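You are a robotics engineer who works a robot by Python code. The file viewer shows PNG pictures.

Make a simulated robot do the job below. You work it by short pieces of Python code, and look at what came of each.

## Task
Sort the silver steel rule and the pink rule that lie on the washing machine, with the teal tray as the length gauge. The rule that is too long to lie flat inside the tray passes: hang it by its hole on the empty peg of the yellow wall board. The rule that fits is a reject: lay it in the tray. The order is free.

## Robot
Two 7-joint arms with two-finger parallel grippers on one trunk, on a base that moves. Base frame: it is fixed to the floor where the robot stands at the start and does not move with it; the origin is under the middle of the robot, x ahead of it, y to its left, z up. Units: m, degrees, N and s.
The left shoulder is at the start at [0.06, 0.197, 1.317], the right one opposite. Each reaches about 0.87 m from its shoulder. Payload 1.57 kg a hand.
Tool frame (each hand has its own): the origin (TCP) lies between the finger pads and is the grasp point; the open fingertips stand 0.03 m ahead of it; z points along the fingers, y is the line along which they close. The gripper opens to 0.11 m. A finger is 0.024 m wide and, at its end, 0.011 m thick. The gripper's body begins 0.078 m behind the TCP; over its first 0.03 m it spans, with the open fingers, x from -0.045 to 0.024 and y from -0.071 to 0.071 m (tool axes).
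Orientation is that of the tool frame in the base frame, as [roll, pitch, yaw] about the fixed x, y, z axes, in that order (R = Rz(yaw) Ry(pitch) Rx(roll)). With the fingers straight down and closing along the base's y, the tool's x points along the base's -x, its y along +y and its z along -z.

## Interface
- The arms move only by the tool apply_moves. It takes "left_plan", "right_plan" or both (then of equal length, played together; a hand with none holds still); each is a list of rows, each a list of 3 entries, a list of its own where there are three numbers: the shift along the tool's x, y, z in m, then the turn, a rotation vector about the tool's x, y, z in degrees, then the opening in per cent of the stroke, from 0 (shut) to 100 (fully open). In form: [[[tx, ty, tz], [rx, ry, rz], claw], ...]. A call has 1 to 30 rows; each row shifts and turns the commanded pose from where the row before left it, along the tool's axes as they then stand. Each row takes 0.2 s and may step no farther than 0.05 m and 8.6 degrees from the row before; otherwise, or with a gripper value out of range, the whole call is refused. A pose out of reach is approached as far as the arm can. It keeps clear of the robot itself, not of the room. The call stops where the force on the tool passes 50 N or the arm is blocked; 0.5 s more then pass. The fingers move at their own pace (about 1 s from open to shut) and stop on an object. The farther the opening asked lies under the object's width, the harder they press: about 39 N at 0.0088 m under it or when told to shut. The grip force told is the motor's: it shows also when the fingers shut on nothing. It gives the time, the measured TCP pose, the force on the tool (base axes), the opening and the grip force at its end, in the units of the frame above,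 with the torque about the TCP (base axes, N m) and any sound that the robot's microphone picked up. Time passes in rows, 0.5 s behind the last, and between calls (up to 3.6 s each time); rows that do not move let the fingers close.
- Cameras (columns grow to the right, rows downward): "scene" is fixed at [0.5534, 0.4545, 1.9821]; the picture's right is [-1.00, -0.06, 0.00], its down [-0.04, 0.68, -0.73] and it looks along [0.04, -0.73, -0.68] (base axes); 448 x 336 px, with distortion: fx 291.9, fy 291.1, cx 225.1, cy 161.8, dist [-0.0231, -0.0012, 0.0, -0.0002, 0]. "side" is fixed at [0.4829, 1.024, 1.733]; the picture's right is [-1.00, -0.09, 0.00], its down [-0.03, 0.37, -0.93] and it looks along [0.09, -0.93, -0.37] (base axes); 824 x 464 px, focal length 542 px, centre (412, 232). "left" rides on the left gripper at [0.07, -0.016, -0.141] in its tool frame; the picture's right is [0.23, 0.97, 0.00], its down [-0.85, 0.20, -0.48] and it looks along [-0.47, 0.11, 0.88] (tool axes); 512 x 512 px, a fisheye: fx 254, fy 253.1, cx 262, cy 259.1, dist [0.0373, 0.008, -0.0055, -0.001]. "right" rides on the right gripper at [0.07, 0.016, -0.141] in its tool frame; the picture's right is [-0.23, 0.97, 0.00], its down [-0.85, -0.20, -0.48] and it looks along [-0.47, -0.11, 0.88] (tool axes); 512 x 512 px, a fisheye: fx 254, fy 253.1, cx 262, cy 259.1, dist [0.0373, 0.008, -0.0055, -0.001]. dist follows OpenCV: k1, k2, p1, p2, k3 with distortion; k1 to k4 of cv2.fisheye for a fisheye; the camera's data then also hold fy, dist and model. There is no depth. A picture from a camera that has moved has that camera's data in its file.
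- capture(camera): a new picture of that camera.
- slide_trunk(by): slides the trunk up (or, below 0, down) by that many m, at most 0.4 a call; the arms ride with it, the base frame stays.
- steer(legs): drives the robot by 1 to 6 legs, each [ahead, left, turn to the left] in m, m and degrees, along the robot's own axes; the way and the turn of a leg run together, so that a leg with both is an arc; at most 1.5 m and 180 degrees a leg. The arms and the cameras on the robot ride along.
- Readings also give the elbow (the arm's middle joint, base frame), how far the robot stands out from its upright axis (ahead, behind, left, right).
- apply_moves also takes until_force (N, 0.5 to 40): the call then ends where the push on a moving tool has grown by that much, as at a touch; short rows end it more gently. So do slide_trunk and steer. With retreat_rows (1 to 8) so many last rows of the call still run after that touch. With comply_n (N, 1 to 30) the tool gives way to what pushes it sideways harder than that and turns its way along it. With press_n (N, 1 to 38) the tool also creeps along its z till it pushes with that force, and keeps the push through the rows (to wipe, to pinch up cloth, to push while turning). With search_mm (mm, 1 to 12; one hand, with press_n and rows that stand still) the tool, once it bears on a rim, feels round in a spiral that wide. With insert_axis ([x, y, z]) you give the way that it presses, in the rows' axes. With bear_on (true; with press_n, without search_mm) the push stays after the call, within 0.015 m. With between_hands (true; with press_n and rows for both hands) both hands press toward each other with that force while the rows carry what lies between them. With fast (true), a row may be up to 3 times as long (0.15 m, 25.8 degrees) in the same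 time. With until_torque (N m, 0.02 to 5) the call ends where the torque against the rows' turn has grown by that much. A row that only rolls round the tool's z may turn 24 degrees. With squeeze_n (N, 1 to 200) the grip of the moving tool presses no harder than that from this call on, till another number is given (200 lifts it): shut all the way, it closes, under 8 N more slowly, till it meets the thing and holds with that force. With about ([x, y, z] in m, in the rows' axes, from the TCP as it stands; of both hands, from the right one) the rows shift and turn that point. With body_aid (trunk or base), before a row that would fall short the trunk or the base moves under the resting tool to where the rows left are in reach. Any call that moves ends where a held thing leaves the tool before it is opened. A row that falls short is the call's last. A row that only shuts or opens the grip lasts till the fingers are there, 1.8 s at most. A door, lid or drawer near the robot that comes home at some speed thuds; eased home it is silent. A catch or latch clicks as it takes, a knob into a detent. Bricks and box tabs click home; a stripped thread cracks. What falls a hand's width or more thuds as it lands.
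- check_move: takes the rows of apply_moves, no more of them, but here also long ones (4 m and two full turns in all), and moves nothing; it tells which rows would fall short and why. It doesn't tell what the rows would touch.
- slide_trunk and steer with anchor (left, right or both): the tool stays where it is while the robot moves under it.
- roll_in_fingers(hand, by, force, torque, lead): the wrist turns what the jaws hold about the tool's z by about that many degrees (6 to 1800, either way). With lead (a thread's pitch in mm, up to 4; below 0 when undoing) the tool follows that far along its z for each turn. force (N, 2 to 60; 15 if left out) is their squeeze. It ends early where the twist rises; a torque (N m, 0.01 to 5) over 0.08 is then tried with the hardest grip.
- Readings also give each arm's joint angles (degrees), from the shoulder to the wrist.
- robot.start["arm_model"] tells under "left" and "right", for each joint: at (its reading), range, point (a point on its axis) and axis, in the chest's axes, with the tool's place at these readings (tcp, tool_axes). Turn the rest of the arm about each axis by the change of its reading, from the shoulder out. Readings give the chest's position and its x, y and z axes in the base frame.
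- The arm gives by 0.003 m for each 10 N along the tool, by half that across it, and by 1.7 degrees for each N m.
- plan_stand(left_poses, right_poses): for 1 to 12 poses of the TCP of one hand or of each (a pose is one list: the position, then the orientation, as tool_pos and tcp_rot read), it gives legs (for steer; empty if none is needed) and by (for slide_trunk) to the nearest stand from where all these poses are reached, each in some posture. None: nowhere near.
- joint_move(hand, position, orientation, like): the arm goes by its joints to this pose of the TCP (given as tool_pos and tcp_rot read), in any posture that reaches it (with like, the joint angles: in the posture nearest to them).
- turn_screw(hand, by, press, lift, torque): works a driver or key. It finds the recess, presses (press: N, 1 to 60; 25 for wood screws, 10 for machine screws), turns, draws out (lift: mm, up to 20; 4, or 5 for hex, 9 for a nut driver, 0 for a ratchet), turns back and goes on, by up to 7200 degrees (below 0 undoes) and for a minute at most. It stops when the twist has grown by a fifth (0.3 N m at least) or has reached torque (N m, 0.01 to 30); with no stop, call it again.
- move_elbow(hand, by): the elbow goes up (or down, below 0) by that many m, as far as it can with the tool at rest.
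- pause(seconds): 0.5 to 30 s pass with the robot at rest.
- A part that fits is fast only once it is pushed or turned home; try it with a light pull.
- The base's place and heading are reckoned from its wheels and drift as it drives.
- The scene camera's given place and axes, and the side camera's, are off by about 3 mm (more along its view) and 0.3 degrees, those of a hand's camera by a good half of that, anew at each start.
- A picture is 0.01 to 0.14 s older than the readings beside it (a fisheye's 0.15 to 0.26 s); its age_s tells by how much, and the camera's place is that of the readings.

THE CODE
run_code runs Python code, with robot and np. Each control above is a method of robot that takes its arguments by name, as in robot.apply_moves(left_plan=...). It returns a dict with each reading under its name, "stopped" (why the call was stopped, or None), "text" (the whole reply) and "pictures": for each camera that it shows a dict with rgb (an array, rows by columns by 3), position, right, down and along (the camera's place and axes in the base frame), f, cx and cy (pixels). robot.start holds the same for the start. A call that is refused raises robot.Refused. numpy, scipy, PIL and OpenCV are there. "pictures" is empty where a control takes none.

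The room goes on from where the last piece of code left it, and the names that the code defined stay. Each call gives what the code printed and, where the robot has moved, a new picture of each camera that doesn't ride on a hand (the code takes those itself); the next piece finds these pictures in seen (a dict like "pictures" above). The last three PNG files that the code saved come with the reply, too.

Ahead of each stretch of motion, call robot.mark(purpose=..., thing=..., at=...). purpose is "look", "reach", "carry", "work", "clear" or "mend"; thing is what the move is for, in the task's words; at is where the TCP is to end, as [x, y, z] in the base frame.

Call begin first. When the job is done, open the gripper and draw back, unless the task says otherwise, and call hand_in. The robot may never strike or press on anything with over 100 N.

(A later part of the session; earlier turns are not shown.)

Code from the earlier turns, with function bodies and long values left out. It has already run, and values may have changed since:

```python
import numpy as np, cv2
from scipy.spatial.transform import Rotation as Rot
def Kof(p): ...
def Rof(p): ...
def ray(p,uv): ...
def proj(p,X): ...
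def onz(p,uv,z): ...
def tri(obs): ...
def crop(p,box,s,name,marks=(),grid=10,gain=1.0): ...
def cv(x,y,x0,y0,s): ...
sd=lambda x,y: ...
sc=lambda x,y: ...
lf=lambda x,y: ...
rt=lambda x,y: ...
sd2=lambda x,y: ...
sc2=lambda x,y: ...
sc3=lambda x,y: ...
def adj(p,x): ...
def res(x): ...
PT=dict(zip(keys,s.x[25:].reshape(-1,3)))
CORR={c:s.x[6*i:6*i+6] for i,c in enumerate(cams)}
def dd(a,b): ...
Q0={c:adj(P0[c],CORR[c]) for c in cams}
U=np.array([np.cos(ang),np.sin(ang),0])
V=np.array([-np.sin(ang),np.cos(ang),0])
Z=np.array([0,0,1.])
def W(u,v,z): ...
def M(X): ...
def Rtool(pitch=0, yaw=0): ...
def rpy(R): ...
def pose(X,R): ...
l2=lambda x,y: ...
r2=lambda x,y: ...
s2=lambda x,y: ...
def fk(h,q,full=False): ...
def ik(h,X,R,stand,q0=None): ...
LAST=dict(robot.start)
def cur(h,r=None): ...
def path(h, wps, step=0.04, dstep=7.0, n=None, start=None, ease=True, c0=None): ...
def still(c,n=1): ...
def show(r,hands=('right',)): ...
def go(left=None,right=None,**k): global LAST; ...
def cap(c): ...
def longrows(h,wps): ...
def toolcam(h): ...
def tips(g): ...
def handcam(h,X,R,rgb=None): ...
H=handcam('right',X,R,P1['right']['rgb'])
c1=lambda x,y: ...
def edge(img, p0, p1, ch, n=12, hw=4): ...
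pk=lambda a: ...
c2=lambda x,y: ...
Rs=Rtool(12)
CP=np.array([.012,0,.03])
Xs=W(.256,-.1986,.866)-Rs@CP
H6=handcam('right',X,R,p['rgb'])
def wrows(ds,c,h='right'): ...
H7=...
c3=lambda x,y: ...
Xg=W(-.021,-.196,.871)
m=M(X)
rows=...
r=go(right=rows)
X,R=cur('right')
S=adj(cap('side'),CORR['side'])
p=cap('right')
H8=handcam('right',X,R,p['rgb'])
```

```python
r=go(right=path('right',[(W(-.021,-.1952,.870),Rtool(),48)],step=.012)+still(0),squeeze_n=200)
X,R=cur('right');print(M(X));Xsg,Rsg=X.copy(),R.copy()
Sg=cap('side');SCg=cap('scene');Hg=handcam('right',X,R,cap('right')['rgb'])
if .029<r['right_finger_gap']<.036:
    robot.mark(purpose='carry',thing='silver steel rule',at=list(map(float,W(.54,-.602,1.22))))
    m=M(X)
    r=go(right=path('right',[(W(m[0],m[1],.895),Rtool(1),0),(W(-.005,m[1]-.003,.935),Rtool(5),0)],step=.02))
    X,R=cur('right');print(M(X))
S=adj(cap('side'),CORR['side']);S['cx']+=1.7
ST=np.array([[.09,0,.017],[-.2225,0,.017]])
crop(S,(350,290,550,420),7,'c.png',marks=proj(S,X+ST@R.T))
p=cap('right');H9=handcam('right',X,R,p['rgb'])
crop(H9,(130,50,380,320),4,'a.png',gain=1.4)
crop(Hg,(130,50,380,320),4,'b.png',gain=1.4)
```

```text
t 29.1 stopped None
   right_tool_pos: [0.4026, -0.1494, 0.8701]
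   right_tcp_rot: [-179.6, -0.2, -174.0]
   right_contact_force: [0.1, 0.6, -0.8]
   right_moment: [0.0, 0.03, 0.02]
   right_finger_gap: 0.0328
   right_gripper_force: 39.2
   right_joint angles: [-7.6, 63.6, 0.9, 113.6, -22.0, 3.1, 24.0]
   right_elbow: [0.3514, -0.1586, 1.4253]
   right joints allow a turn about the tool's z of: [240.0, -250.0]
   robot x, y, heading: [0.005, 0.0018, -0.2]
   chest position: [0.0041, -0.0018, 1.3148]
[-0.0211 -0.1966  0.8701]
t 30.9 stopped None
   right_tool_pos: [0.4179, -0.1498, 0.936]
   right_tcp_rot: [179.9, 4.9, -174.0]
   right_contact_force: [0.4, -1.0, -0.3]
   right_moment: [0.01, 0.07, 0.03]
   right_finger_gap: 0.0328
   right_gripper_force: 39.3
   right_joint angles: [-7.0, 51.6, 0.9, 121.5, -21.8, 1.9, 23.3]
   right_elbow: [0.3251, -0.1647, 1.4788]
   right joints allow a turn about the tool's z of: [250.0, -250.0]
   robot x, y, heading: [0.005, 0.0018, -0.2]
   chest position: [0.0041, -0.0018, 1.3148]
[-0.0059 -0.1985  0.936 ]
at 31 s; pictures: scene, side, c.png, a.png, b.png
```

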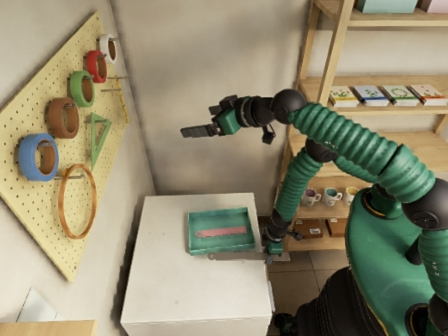

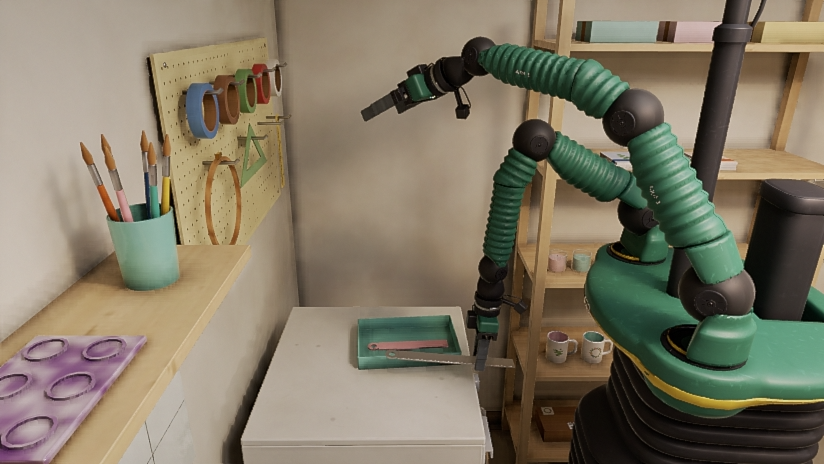

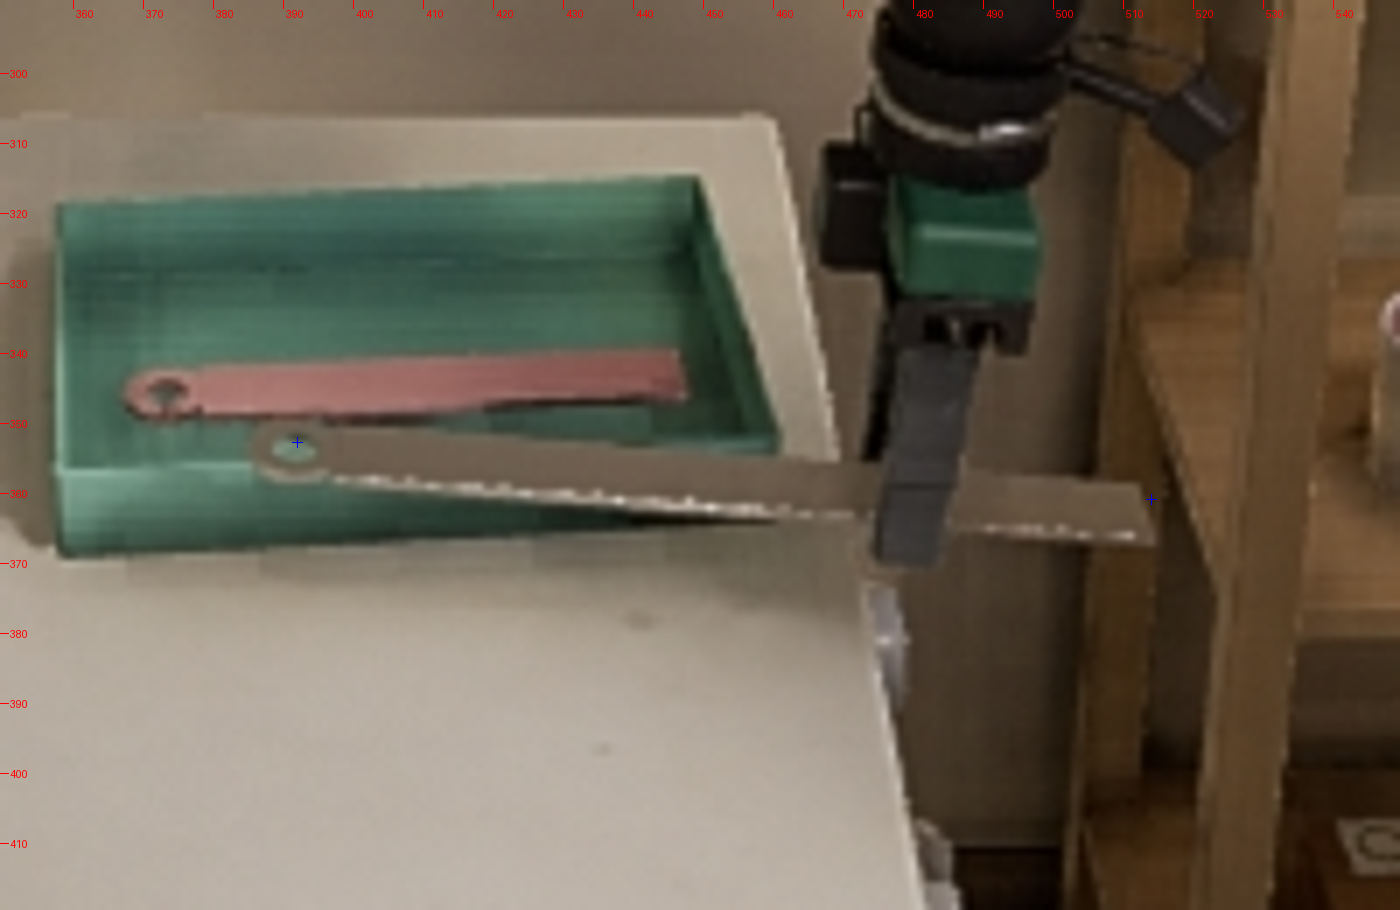

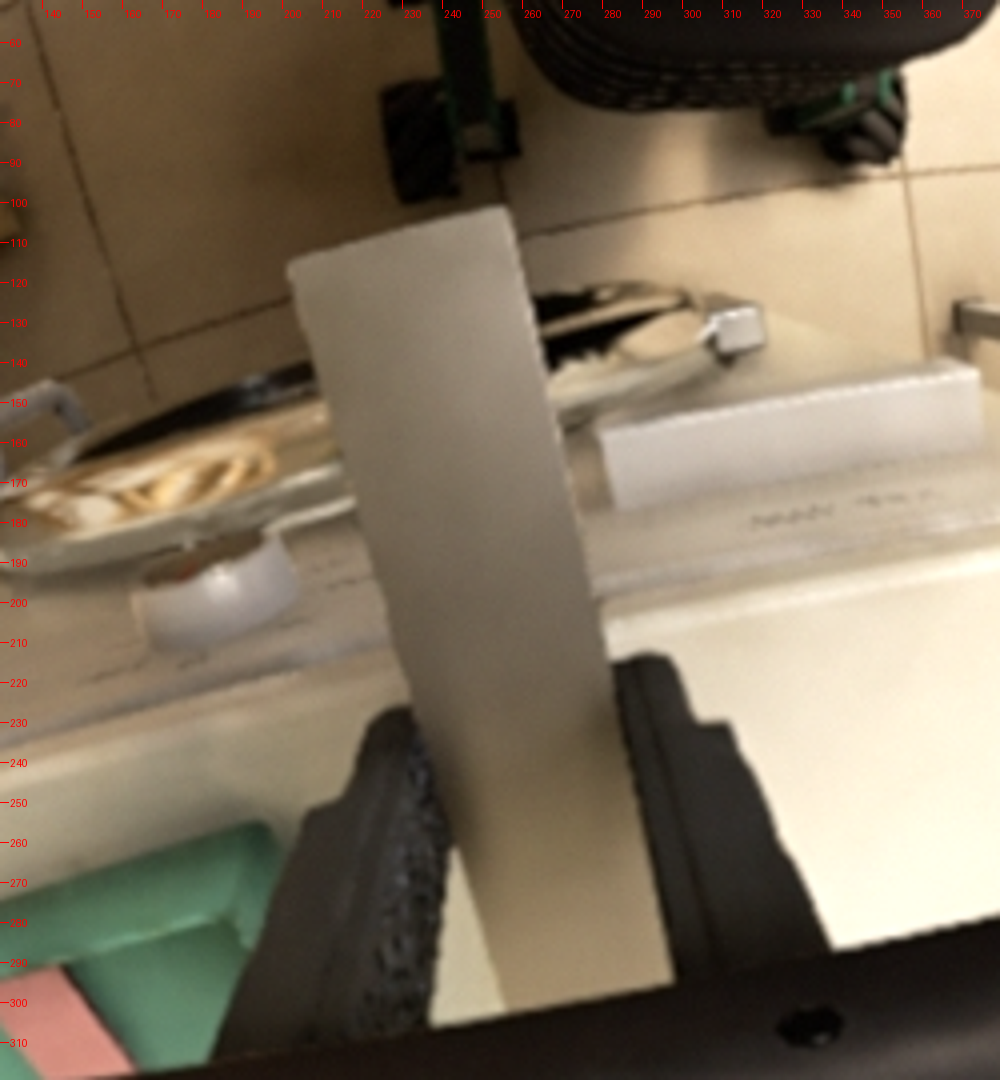

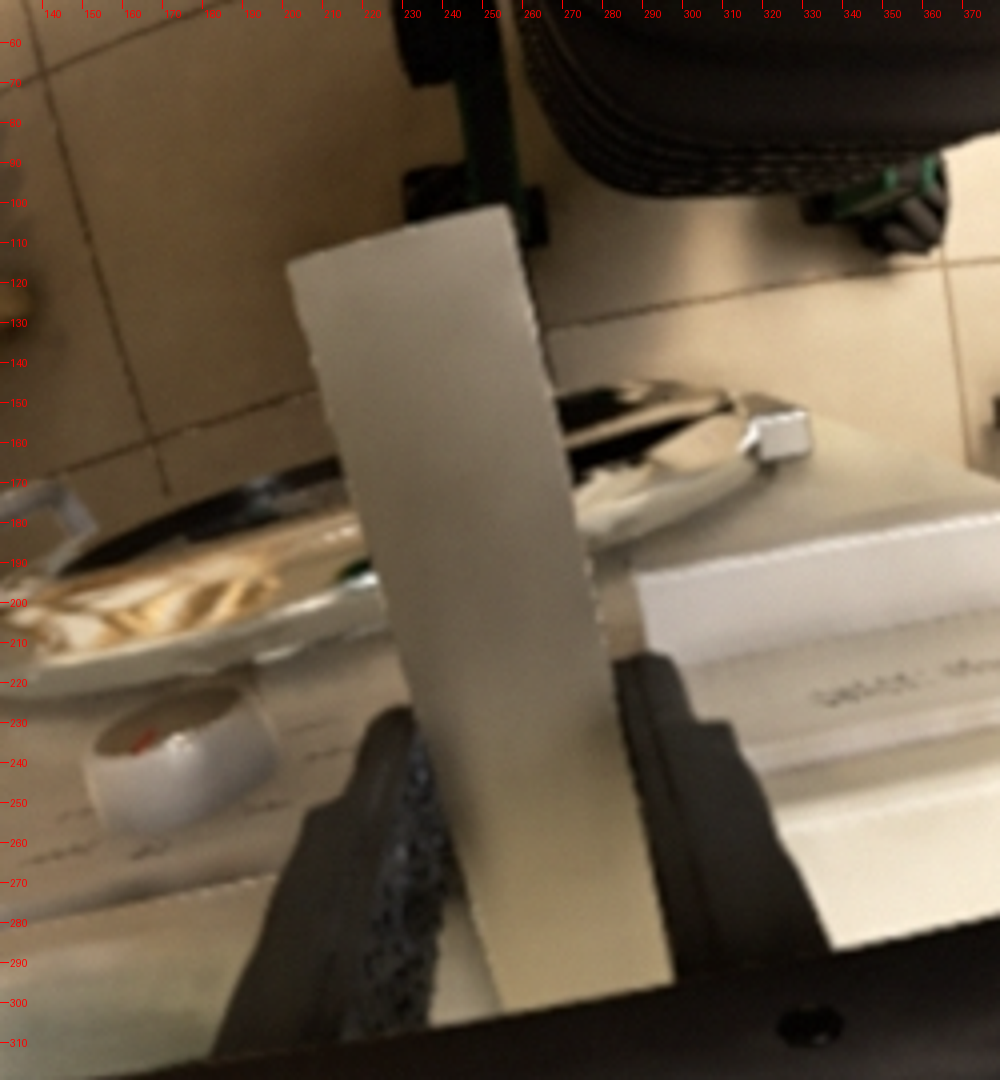

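```python
c8=lambda x,y:cv(x,y,130,70,5)
for n,uv,zs in [('door',c8(400,474),(.35,.45,.55)),('door2',c8(800,376),(.25,.45)),('handle',c8(70,497),(.38,.45)),('handle top',c8(5,520),(.5,.55)),('hinge',c8(985,410),(.5,))]:
    print(n,[M(onz(H8,uv,z)) for z in zs])
for n,uv,zs in [('bellows front',c8(900,153),(.1,.2,.3,.4)),('bellows corner',c8(745,128),(.1,.2,.3,.4)),('bellows side',c8(665,20),(.1,.2,.3,.4)),('ring up',c8(950,92),(.4,.5,.6)),('wheelFL',c8(1140,220),(.05,))]:
    print(n,[onz(H8,uv,z) for z in zs])
c9=lambda x,y:cv(x,y,130,50,4)
print('wheel FR',onz(H9,c9(398,203),.05))
# bellows front as seen edge-on by the fixed cameras
for p,uvs in [(Q0['side'],[(611,378),(590,392),(575,430),(571,460)]),(Q0['scene'],[(330,275),(319,296),(299,306),(294,320)])]:
    for uv in uvs:
        o,d=ray(p,uv);print(uv,[np.round(o+d*(y-o[1])/d[1],3) for y in(-.12,-.06,0)])
Rh=Rtool(88);HT=np.array([-.2225,0,.018])
for bu,bv,hd in [(-.34,-.30,0),(-.35,-.30,0),(-.35,-.30,5),(-.36,-.30,10),(-.38,-.28,20),(-.39,-.26,30),(-.39,-.26,45)]:
    B=W(bu,bv,0)
    print(bu,bv,hd,[ik('right',W(u,-.602,1.441)-Rh@HT,Rh,(B[0],B[1],5.9+hd,1.316),[10,80,10,40,0,-30,0]) for u in(.50,.565)])
crop(H,(60,0,420,240),4,'a.png',gain=2,grid=20)
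```

```text
door [array([-0.047, -0.335,  0.35 ]), array([-0.0533, -0.3125,  0.45  ]), array([-0.0596, -0.29  ,  0.55  ])]
door2 [array([-0.0416, -0.1086,  0.25  ]), array([-0.054 , -0.1269,  0.45  ])]
handle [array([-0.0916, -0.5078,  0.38  ]), array([-0.0914, -0.4728,  0.45  ])]
handle top [array([-0.0921, -0.4829,  0.5   ]), array([-0.0919, -0.4546,  0.55  ])]
hinge [array([-0.029 , -0.0584,  0.5   ])]
bellows front [array([0.2267, 0.0375, 0.1   ]), array([0.238 , 0.0184, 0.2   ]), array([ 0.2492, -0.0006,  0.3   ]), array([ 0.2605, -0.0197,  0.4   ])]
bellows corner [array([ 0.2   , -0.0677,  0.1   ]), array([ 0.2142, -0.0755,  0.2   ]), array([ 0.2283, -0.0833,  0.3   ]), array([ 0.2425, -0.0911,  0.4   ])]
bellows side [array([ 0.1161, -0.1122,  0.1   ]), array([ 0.1392, -0.1153,  0.2   ]), array([ 0.1623, -0.1183,  0.3   ]), array([ 0.1854, -0.1214,  0.4   ])]
ring up [array([0.2318, 0.0074, 0.4   ]), array([ 0.2476, -0.0159,  0.5   ]), array([ 0.2634, -0.0392,  0.6   ])]
wheelFL [array([0.2784, 0.2282, 0.05  ])]
wheel FR [ 0.2787 -0.2391  0.05  ]
(611, 378) [array([ 0.093, -0.12 ,  0.905]), array([ 0.113, -0.06 ,  0.948]), array([0.134, 0.   , 0.991])]
(590, 392) [array([ 0.138, -0.12 ,  0.86 ]), array([ 0.156, -0.06 ,  0.905]), array([0.174, 0.   , 0.951])]
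(575, 430) [array([ 0.161, -0.12 ,  0.738]), array([ 0.177, -0.06 ,  0.79 ]), array([0.194, 0.   , 0.842])]
(571, 460) [array([ 0.16 , -0.12 ,  0.638]), array([ 0.177, -0.06 ,  0.695]), array([0.193, 0.   , 0.752])]
(330, 275) [array([ 0.155, -0.12 ,  0.84 ]), array([ 0.197, -0.06 ,  0.96 ]), array([0.238, 0.   , 1.079])]
(319, 296) [array([ 0.153, -0.12 ,  0.634]), array([ 0.195, -0.06 ,  0.775]), array([0.237, 0.   , 0.916])]
(299, 306) [array([ 0.222, -0.12 ,  0.508]), array([ 0.257, -0.06 ,  0.662]), array([0.291, 0.   , 0.816])]
(294, 320) [array([ 0.215, -0.12 ,  0.317]), array([ 0.25 , -0.06 ,  0.491]), array([ 0.286, -0.   ,  0.666])]
-0.34 -0.3 0 [(array([ 17.,  62.,   9.,  76., -18., -46.,   4.]), np.float64(0.0)), (array([ 14.,  75.,  10.,  49., -22., -31.,  10.]), np.float64(0.0))]
-0.35 -0.3 0 [(array([ 17.,  64.,   9.,  73., -18., -44.,   4.]), np.float64(0.0)), (array([ 14.,  78.,   9.,  42., -24., -28.,  12.]), np.float64(0.0))]
-0.35 -0.3 5 [(array([ 22.,  61.,   7.,  78., -18., -47.,   6.]), np.float64(0.0)), (array([ 20.,  73.,   8.,  52., -22., -33.,  10.]), np.float64(0.0))]
-0.36 -0.3 10 [(array([ 27.,  60.,   5.,  80., -19., -48.,   8.]), np.float64(0.0)), (array([ 25.,  72.,   7.,  54., -23., -35.,  12.]), np.float64(0.0))]
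-0.38 -0.28 20 [(array([ 38.,  60.,   1.,  80., -24., -50.,  15.]), np.float64(0.0)), (array([ 37.,  72.,   3.,  55., -28., -37.,  20.]), np.float64(0.0))]
-0.39 -0.26 30 [(array([ 41.,  62., -18.,  80., -24., -56.,  30.]), np.float64(0.0)), (array([ 45.,  72., -12.,  56., -28., -42.,  33.]), np.float64(0.0))]
-0.39 -0.26 45 [(array([ 60.,  61., -21.,  83., -29., -62.,  33.]), np.float64(0.0)), (array([ 59.,  71., -23.,  61., -28., -51.,  41.]), np.float64(0.0))]
at 31 s; pictures: a.png
```

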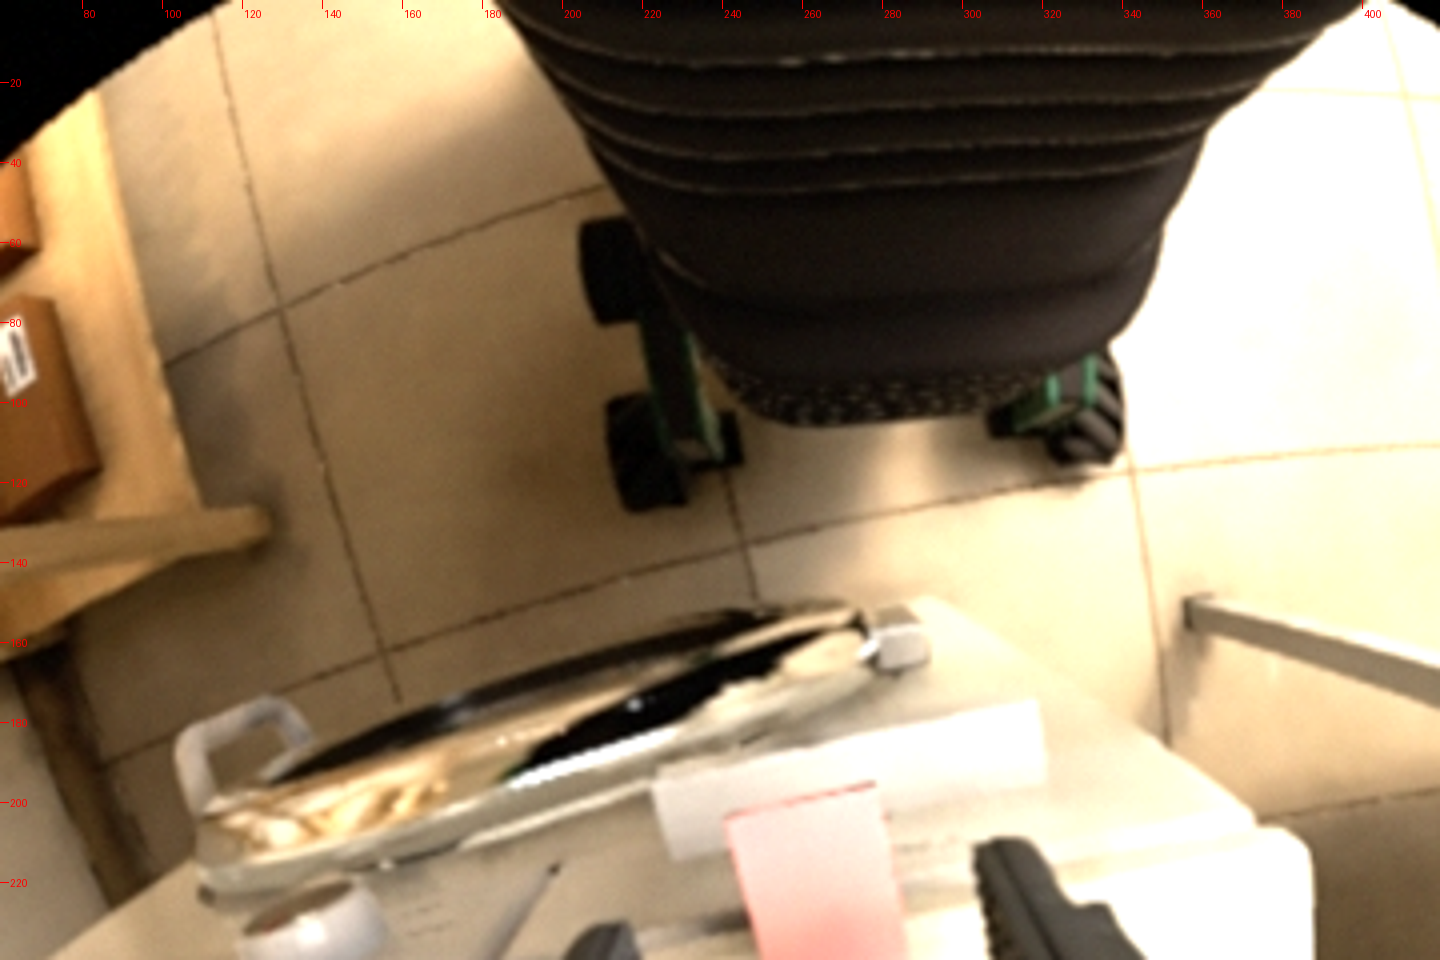

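```python
b0=np.array(LAST['robot x, y, heading']);B=W(-.347,-.30,0);hd1=8.9
dth=hd1-b0[2];Rz=lambda a:Rot.from_euler('z',a,degrees=True).as_matrix()
Xafter=W(.455,-.602,1.445)-Rh@HT
Xb=Rz(-dth)@(Xafter-B)+[b0[0],b0[1],0];Rb=Rz(-dth)@Rh
X,R=cur('right')
rows=path('right',[(Xb,Rb,0)],step=.03,dstep=6)
ck=robot.check_move(right_plan=rows)['text'];print(Xb,len(rows),ck)
ch=Rz(-(b0[2]+dth/2))@(B-[b0[0],b0[1],0])/np.sinc(np.radians(dth/2)/np.pi);leg=[float(ch[0]),float(ch[1]),float(dth)];print(leg)
if ck.strip()=='every row is in reach':
    r=go(right=rows)
    X,R=cur('right');print(M(X+R@HT))
    Lb=cap('left');Sb=cap('side');SCb=cap('scene');Xb_,Rb_=X.copy(),R.copy()
    crop(Lb,(100,50,450,330),4,'a.png',marks=[proj(Lb,X+R@HT)],grid=20)
    p=cap('right');H10=handcam('right',X,R,p['rgb'])
    crop(H10,(0,0,512,400),2,'b.png',grid=50)
```

```text
[ 0.7632 -0.3431  1.2233] 19 every row is in reach
[0.062086306147029015, -0.2934368160012197, 9.1]
t 35.1 stopped None
   right_tool_pos: [0.7634, -0.3441, 1.2226]
   right_tcp_rot: [178.9, 88.3, 175.4]
   right_contact_force: [0.7, -0.5, -0.5]
   right_moment: [-0.01, 0.05, 0.01]
   right_finger_gap: 0.0328
   right_gripper_force: 39.2
   right_joint angles: [4.9, 55.5, -15.4, 91.8, -12.2, -57.7, 19.1]
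   right_elbow: [0.337, -0.2304, 1.4642]
   right joints allow a turn about the tool's z of: [320.0, -150.0]
   robot x, y, heading: [0.005, 0.0018, -0.2]
   chest position: [0.0039, -0.0013, 1.3159]
[ 0.342  -0.4315  1.4445]
at 35 s; pictures: scene, side, a.png, b.png
```

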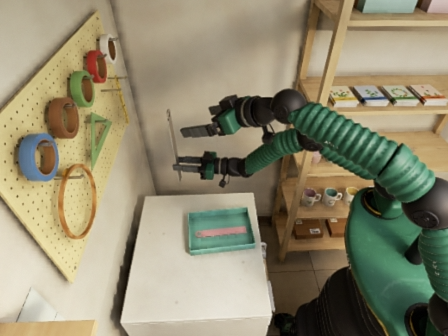

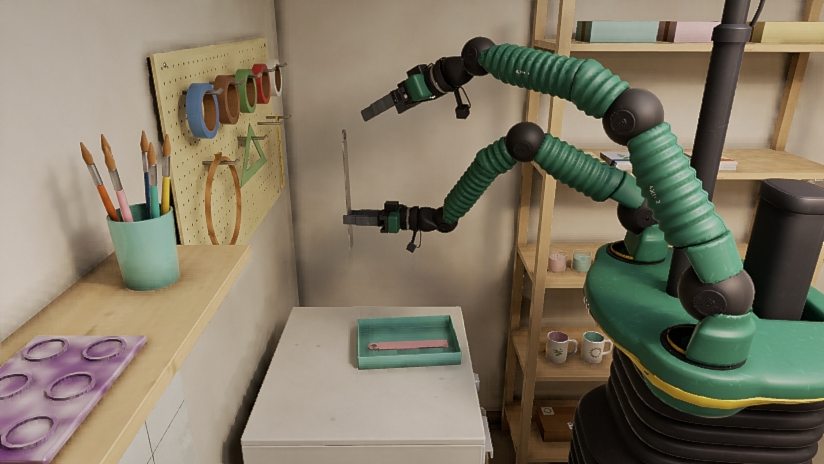

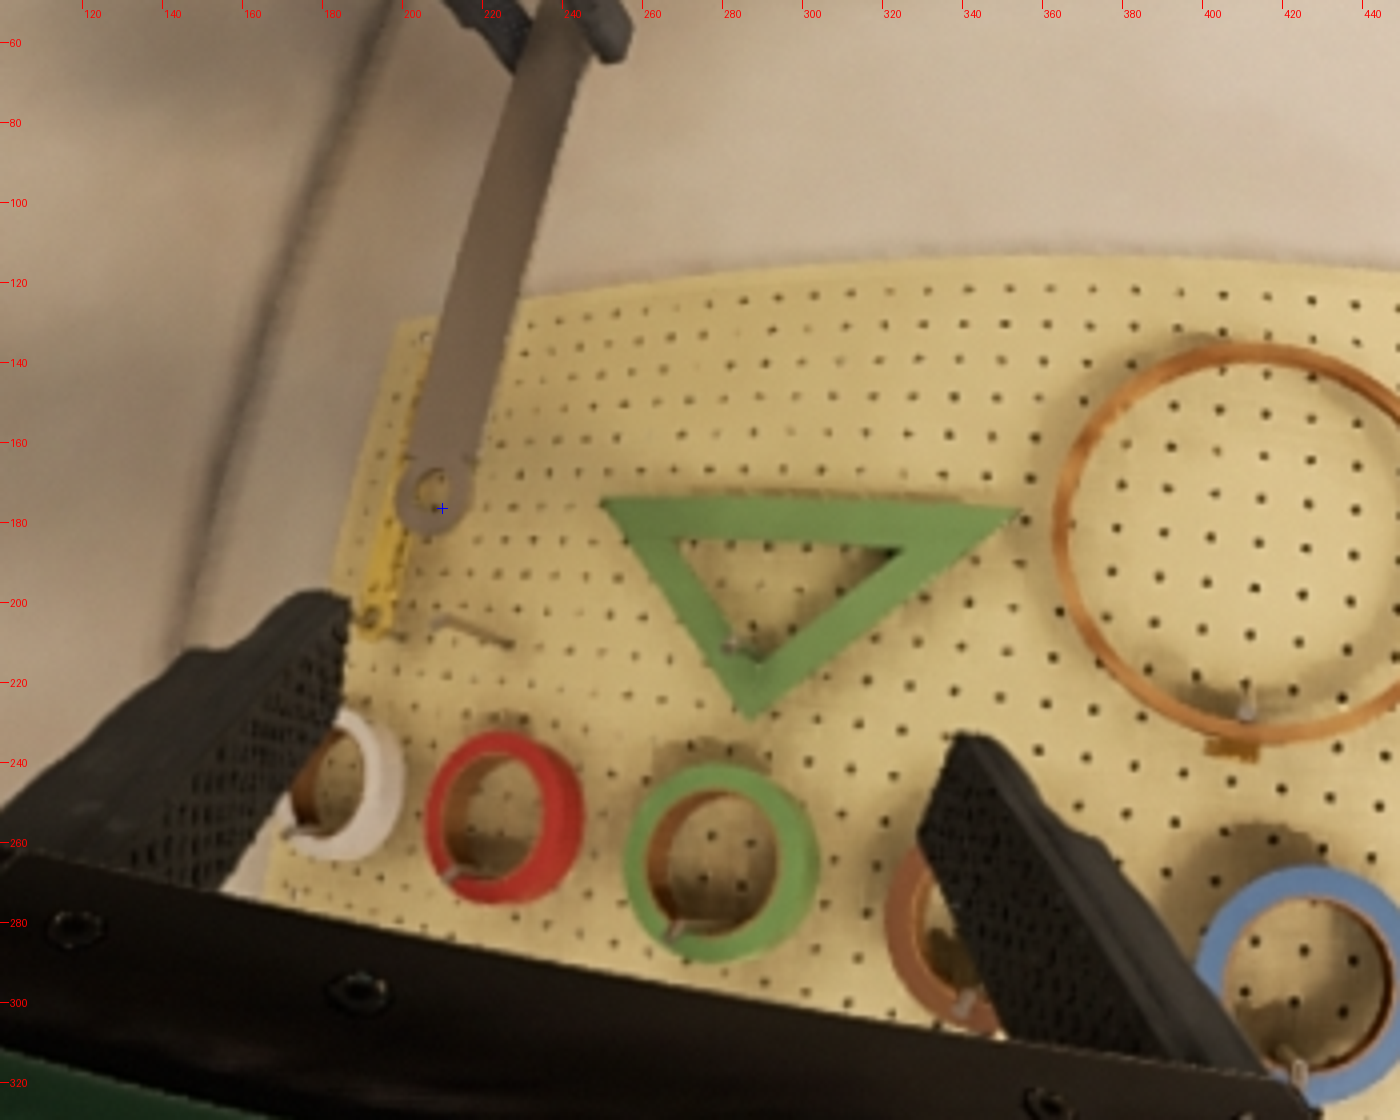

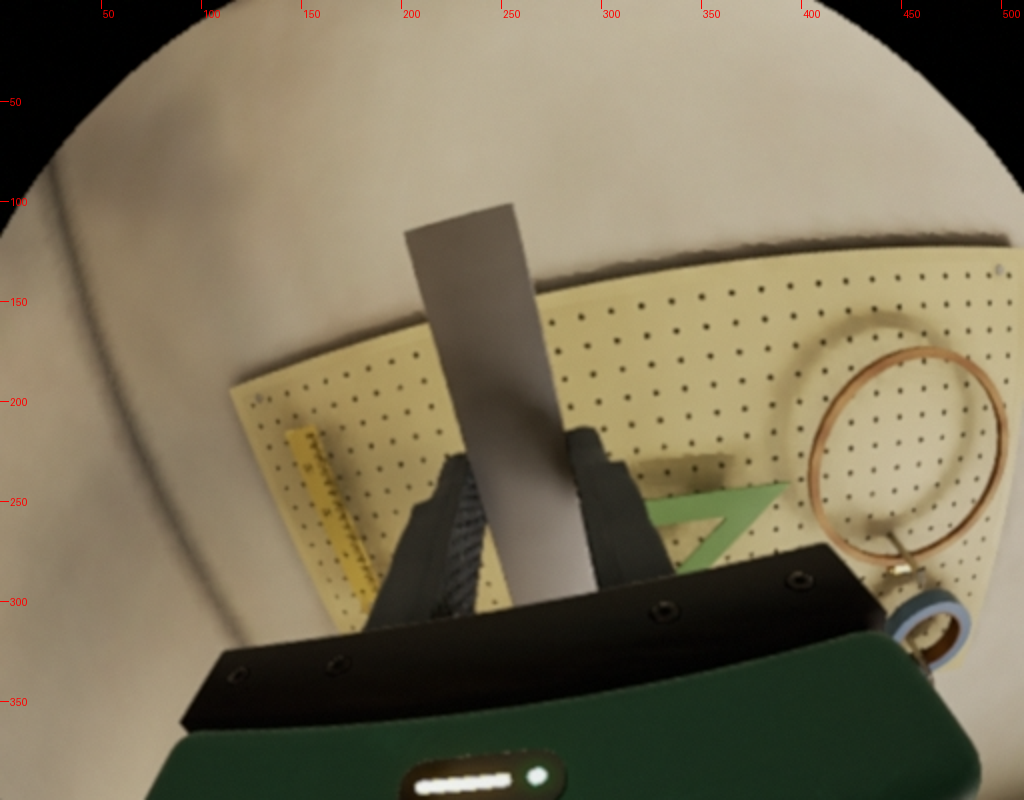

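```python
def capn(c,n=6):
    ps=[cap(c) for _ in range(n)];p=dict(ps[-1]);p['rgb']=np.mean([q['rgb'].astype(float) for q in ps],0);return p
VW=[]
def views():
    X,R=cur('right');d=dict(X=X,R=R,left=capn('left'),side=adj(capn('side'),CORR['side']),scene=adj(capn('scene'),CORR['scene']));VW.append(d);return d
v0=views()
r=robot.steer(legs=[leg]);LAST={**LAST,**r};show(r,('left','right'))
v1=views();X,R=cur('right');print(M(X+R@HT))
crop(v1['left'],(180,130,320,240),9,'a.png',marks=proj(v1['left'],[X+R@HT,PT['peg_t'],PT['peg_b']]))
crop(v1['side'],(245,95,325,155),14,'b.png',marks=proj(v1['side'],[X+R@HT,PT['peg_t'],PT['peg_b']]))
crop(v1['scene'],(90,65,160,120),16,'c.png',marks=proj(v1['scene'],[X+R@HT,PT['peg_t'],PT['peg_b']]))
```

```text
t 37.8 stopped None
   left_tool_pos: [0.7419, -0.3584, 1.5452]
   left_tcp_rot: [179.4, 61.9, 158.5]
   left_contact_force: [-0.2, -0.1, -0.5]
   left_moment: [0.01, 0.0, 0.02]
   left_finger_gap: 0.1099
   left_gripper_force: 0.1
   left_joint angles: [-30.1, 26.2, 6.1, 55.2, -10.3, 37.0, 8.3]
   left_elbow: [0.2664, -0.149, 1.5789]
   right_tool_pos: [0.89, -0.5107, 1.2214]
   right_tcp_rot: [178.0, 88.3, -176.7]
   right_contact_force: [-0.2, 0.4, 0.0]
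   right_moment: [0.01, 0.01, 0.02]
   right_finger_gap: 0.0328
   right_gripper_force: 38.9
   right_joint angles: [4.9, 55.6, -15.3, 91.7, -12.3, -57.7, 19.1]
   right_elbow: [0.4478, -0.4599, 1.4638]
   robot x, y, heading: [0.0803, -0.2885, 9.1]
   chest position: [0.0857, -0.2894, 1.3158]
[ 0.4511 -0.6065  1.4433]
at 38 s; pictures: scene, side, a.png, b.png, c.png
```

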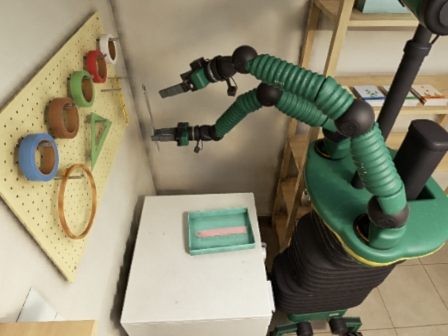

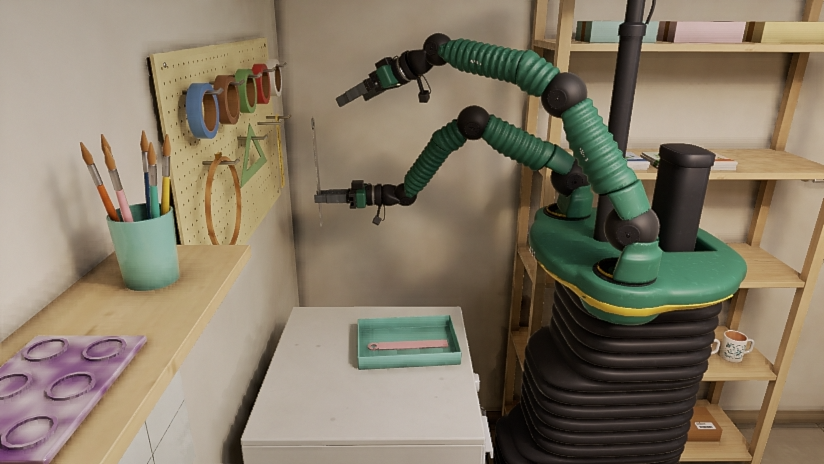

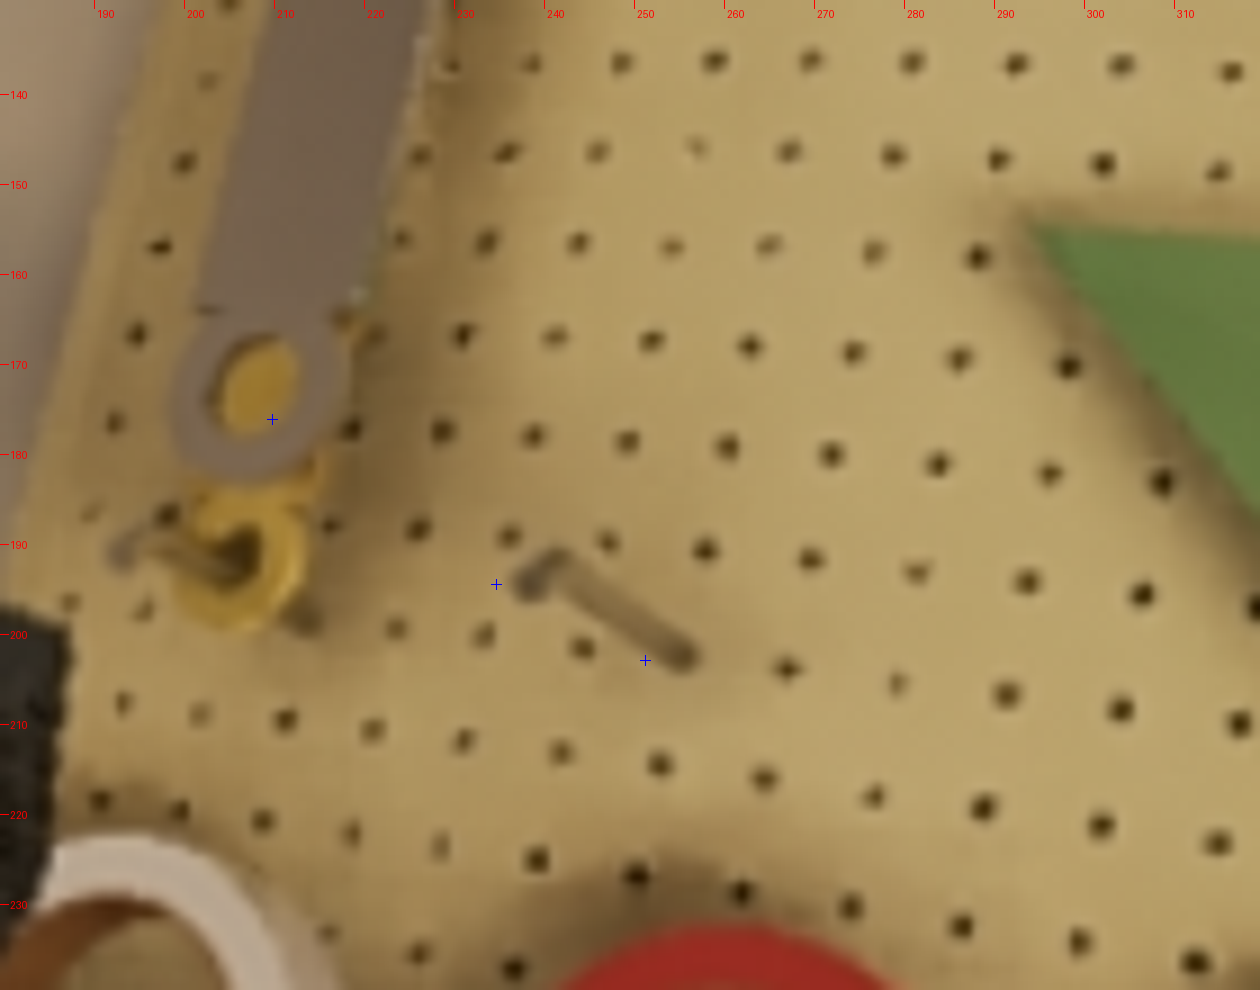

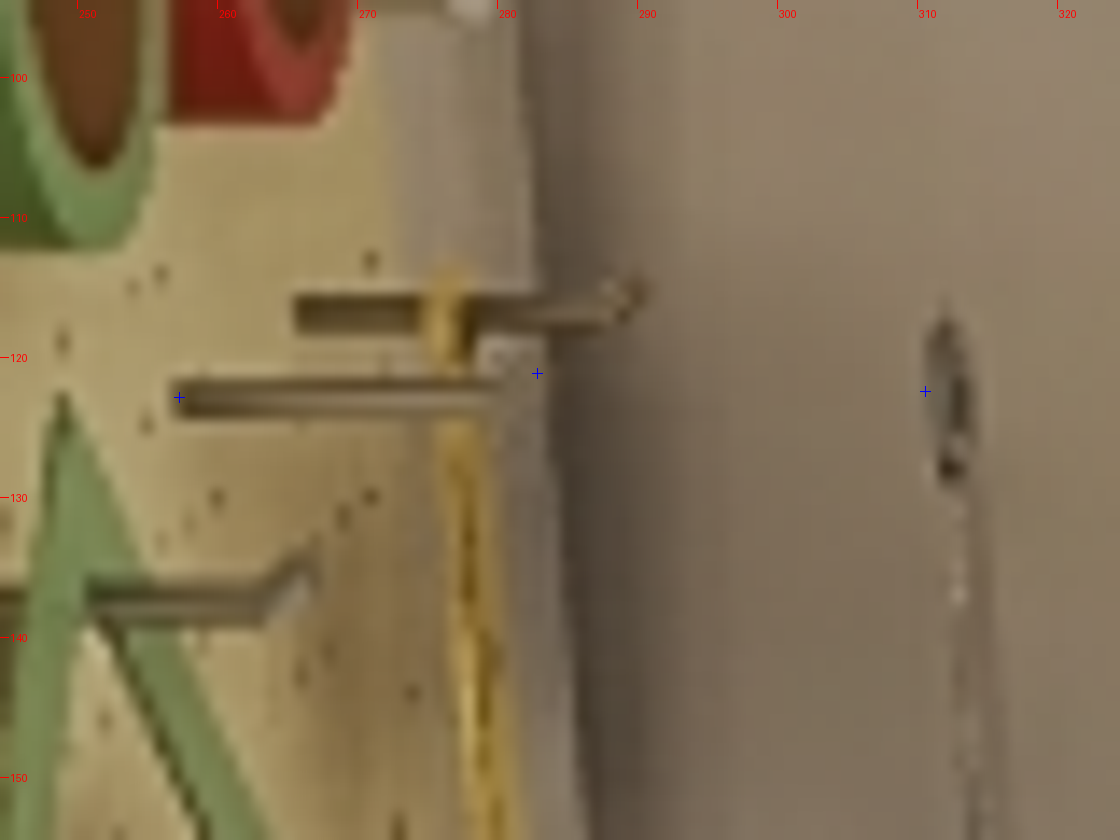

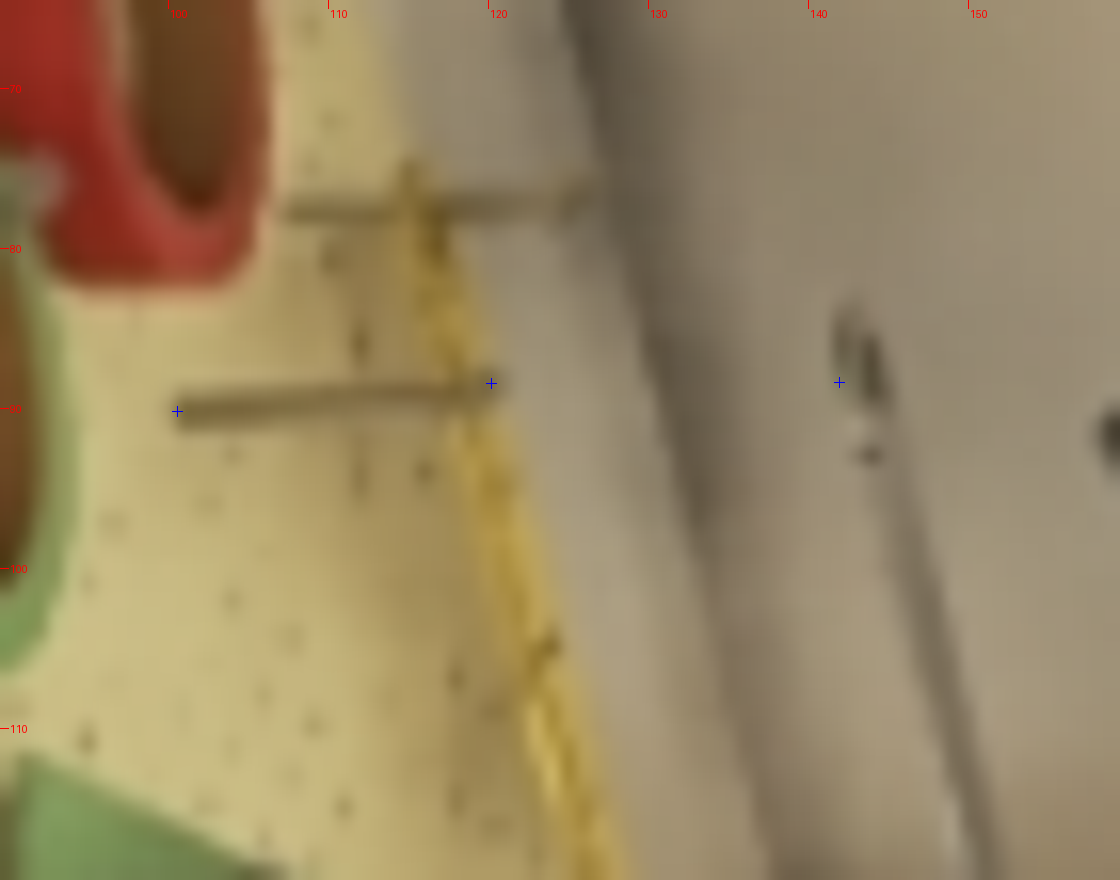

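```python
cl=lambda x,y:cv(x,y,180,130,9);cs=lambda x,y:cv(x,y,245,95,14);cc=lambda x,y:cv(x,y,90,65,16)
L,S,SC=v1['left'],v1['side'],v1['scene']
G={}
for n,a,b,c in [('hole',cl(258,388),cs(947,397),cc(862,380)),('tip',cl(528,585),cs(532,367),cc(492,380)),('bend',cl(558,563),cs(497,399),cc(468,397)),('base',cl(684,657),cs(176,399),cc(177,413))]:
    X2,e=tri([(L,a),(S,b)]);G[n]=X2
    print(n,M(X2),e,'scene resid',proj(SC,X2)-c)
print(M(G['hole'])-M(X+R@HT))
def circ(C,n,rad,N=16):
    a=np.cross(n,Z);a/=np.linalg.norm(a);b=np.cross(n,a);t=np.linspace(0,2*np.pi,N,endpoint=False)
    return C+rad*(np.outer(np.cos(t),a)+np.outer(np.sin(t),b))
crop(L,(190,155,265,210),16,'a.png',marks=proj(L,np.r_[circ(G['hole'],R[:,2],.009),circ(G['hole'],R[:,2],.0172),circ(G['base'],U,.0035,8)]))
print(robot.check_move(right_plan=longrows('right',[(X+U*.06,R,0),(X+U*.10,R,0),(X+U*.125,R,0)]))['text'])
```

```text
hole [ 0.4467 -0.6077  1.4399] [array([-0.1,  0.4]), array([0.2, 0.7])] scene resid [0.0118 0.8097]
tip [ 0.5287 -0.5949  1.4484] [array([-0.1,  0.4]), array([0.1, 0.7])] scene resid [-0.2794  1.0377]
bend [ 0.5359 -0.5934  1.4416] [array([-0.1,  0.5]), array([0.2, 0.9])] scene resid [-0.4082  1.8667]
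base [ 0.6011 -0.5927  1.4423] [array([-0.1,  0.5]), array([0.1, 0.6])] scene resid [-0.1324  1.2928]
[-0.0045 -0.0012 -0.0034]
every row is in reach
at 38 s; pictures: scene, side, a.png
```

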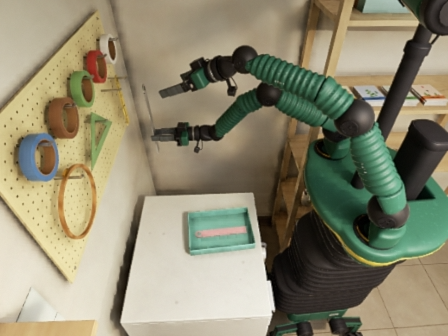

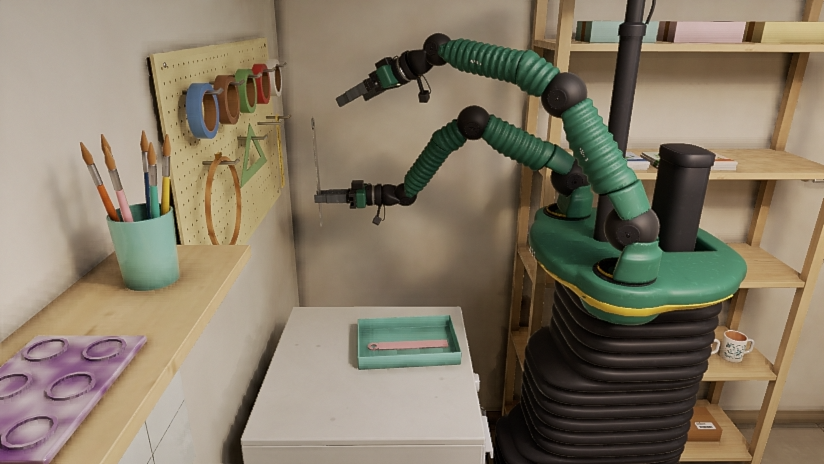

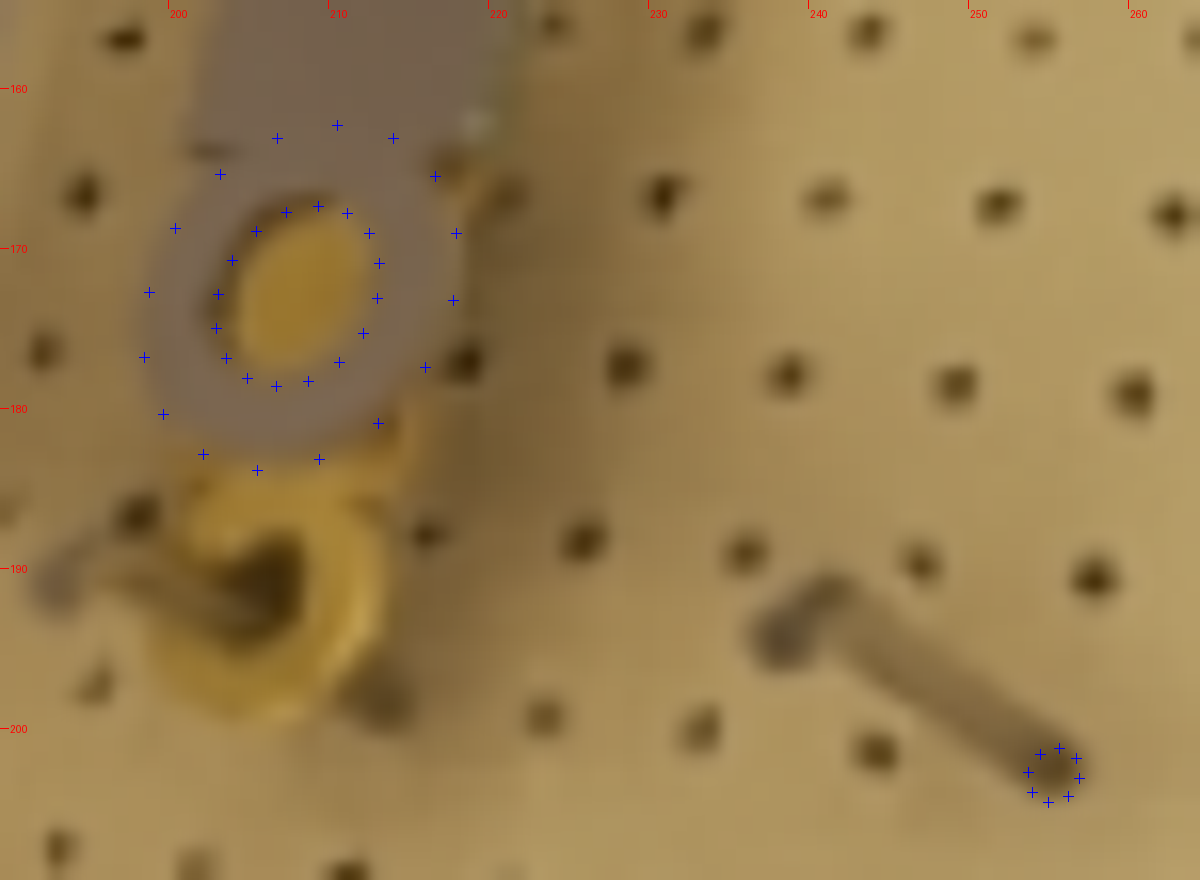

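```python
X,R=cur('right');HT2=R.T@(G['hole']-X)
d=W(.514,-.5942,1.4475)-G['hole']
robot.mark(purpose='carry',thing='silver steel rule',at=list(map(float,X+W(.565,-.5935,1.437)-G['hole'])))
r=go(right=path('right',[(X+d,R,0)],step=.016))
v2=views();X,R=cur('right');hp=X+R@HT2;print(M(hp))
def pics(v,hp,R,mk=True):
    crop(v['left'],(210,170,280,220),16,'a.png',marks=proj(v['left'],np.r_[circ(hp,R[:,2],.009,8),circ(hp,R[:,2],.0172,8),[G['tip'],G['base']]]) if mk else ())
    crop(v['side'],(245,95,325,155),14,'b.png',marks=proj(v['side'],[hp,G['tip'],G['base']]) if mk else ())
    crop(v['scene'],(90,65,160,120),16,'c.png',marks=proj(v['scene'],[hp,G['tip'],G['base']]) if mk else ())
pics(v2,hp,R)
print(v2['left']['position']-v1['left']['position'],v2['left']['along']-v1['left']['along'])
```

```text
t 40.2 stopped None
   right_tool_pos: [0.9545, -0.4889, 1.2298]
   right_tcp_rot: [179.7, 88.3, -175.0]
   right_contact_force: [0.1, -0.5, -0.7]
   right_moment: [0.02, 0.0, -0.02]
   right_finger_gap: 0.0328
   right_gripper_force: 39.7
   right_joint angles: [4.9, 63.2, -14.0, 71.8, -11.2, -45.0, 20.3]
   right_elbow: [0.4654, -0.4579, 1.4276]
   right joints allow a turn about the tool's z of: [320.0, -260.0]
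   robot x, y, heading: [0.0802, -0.288, 9.1]
   chest position: [0.0847, -0.2873, 1.3155]
[ 0.5131 -0.5925  1.4483]
[0.0008 0.003  0.0012] [-0.0001 -0.0006  0.003 ]
at 40 s; pictures: scene, side, a.png, b.png, c.png
```

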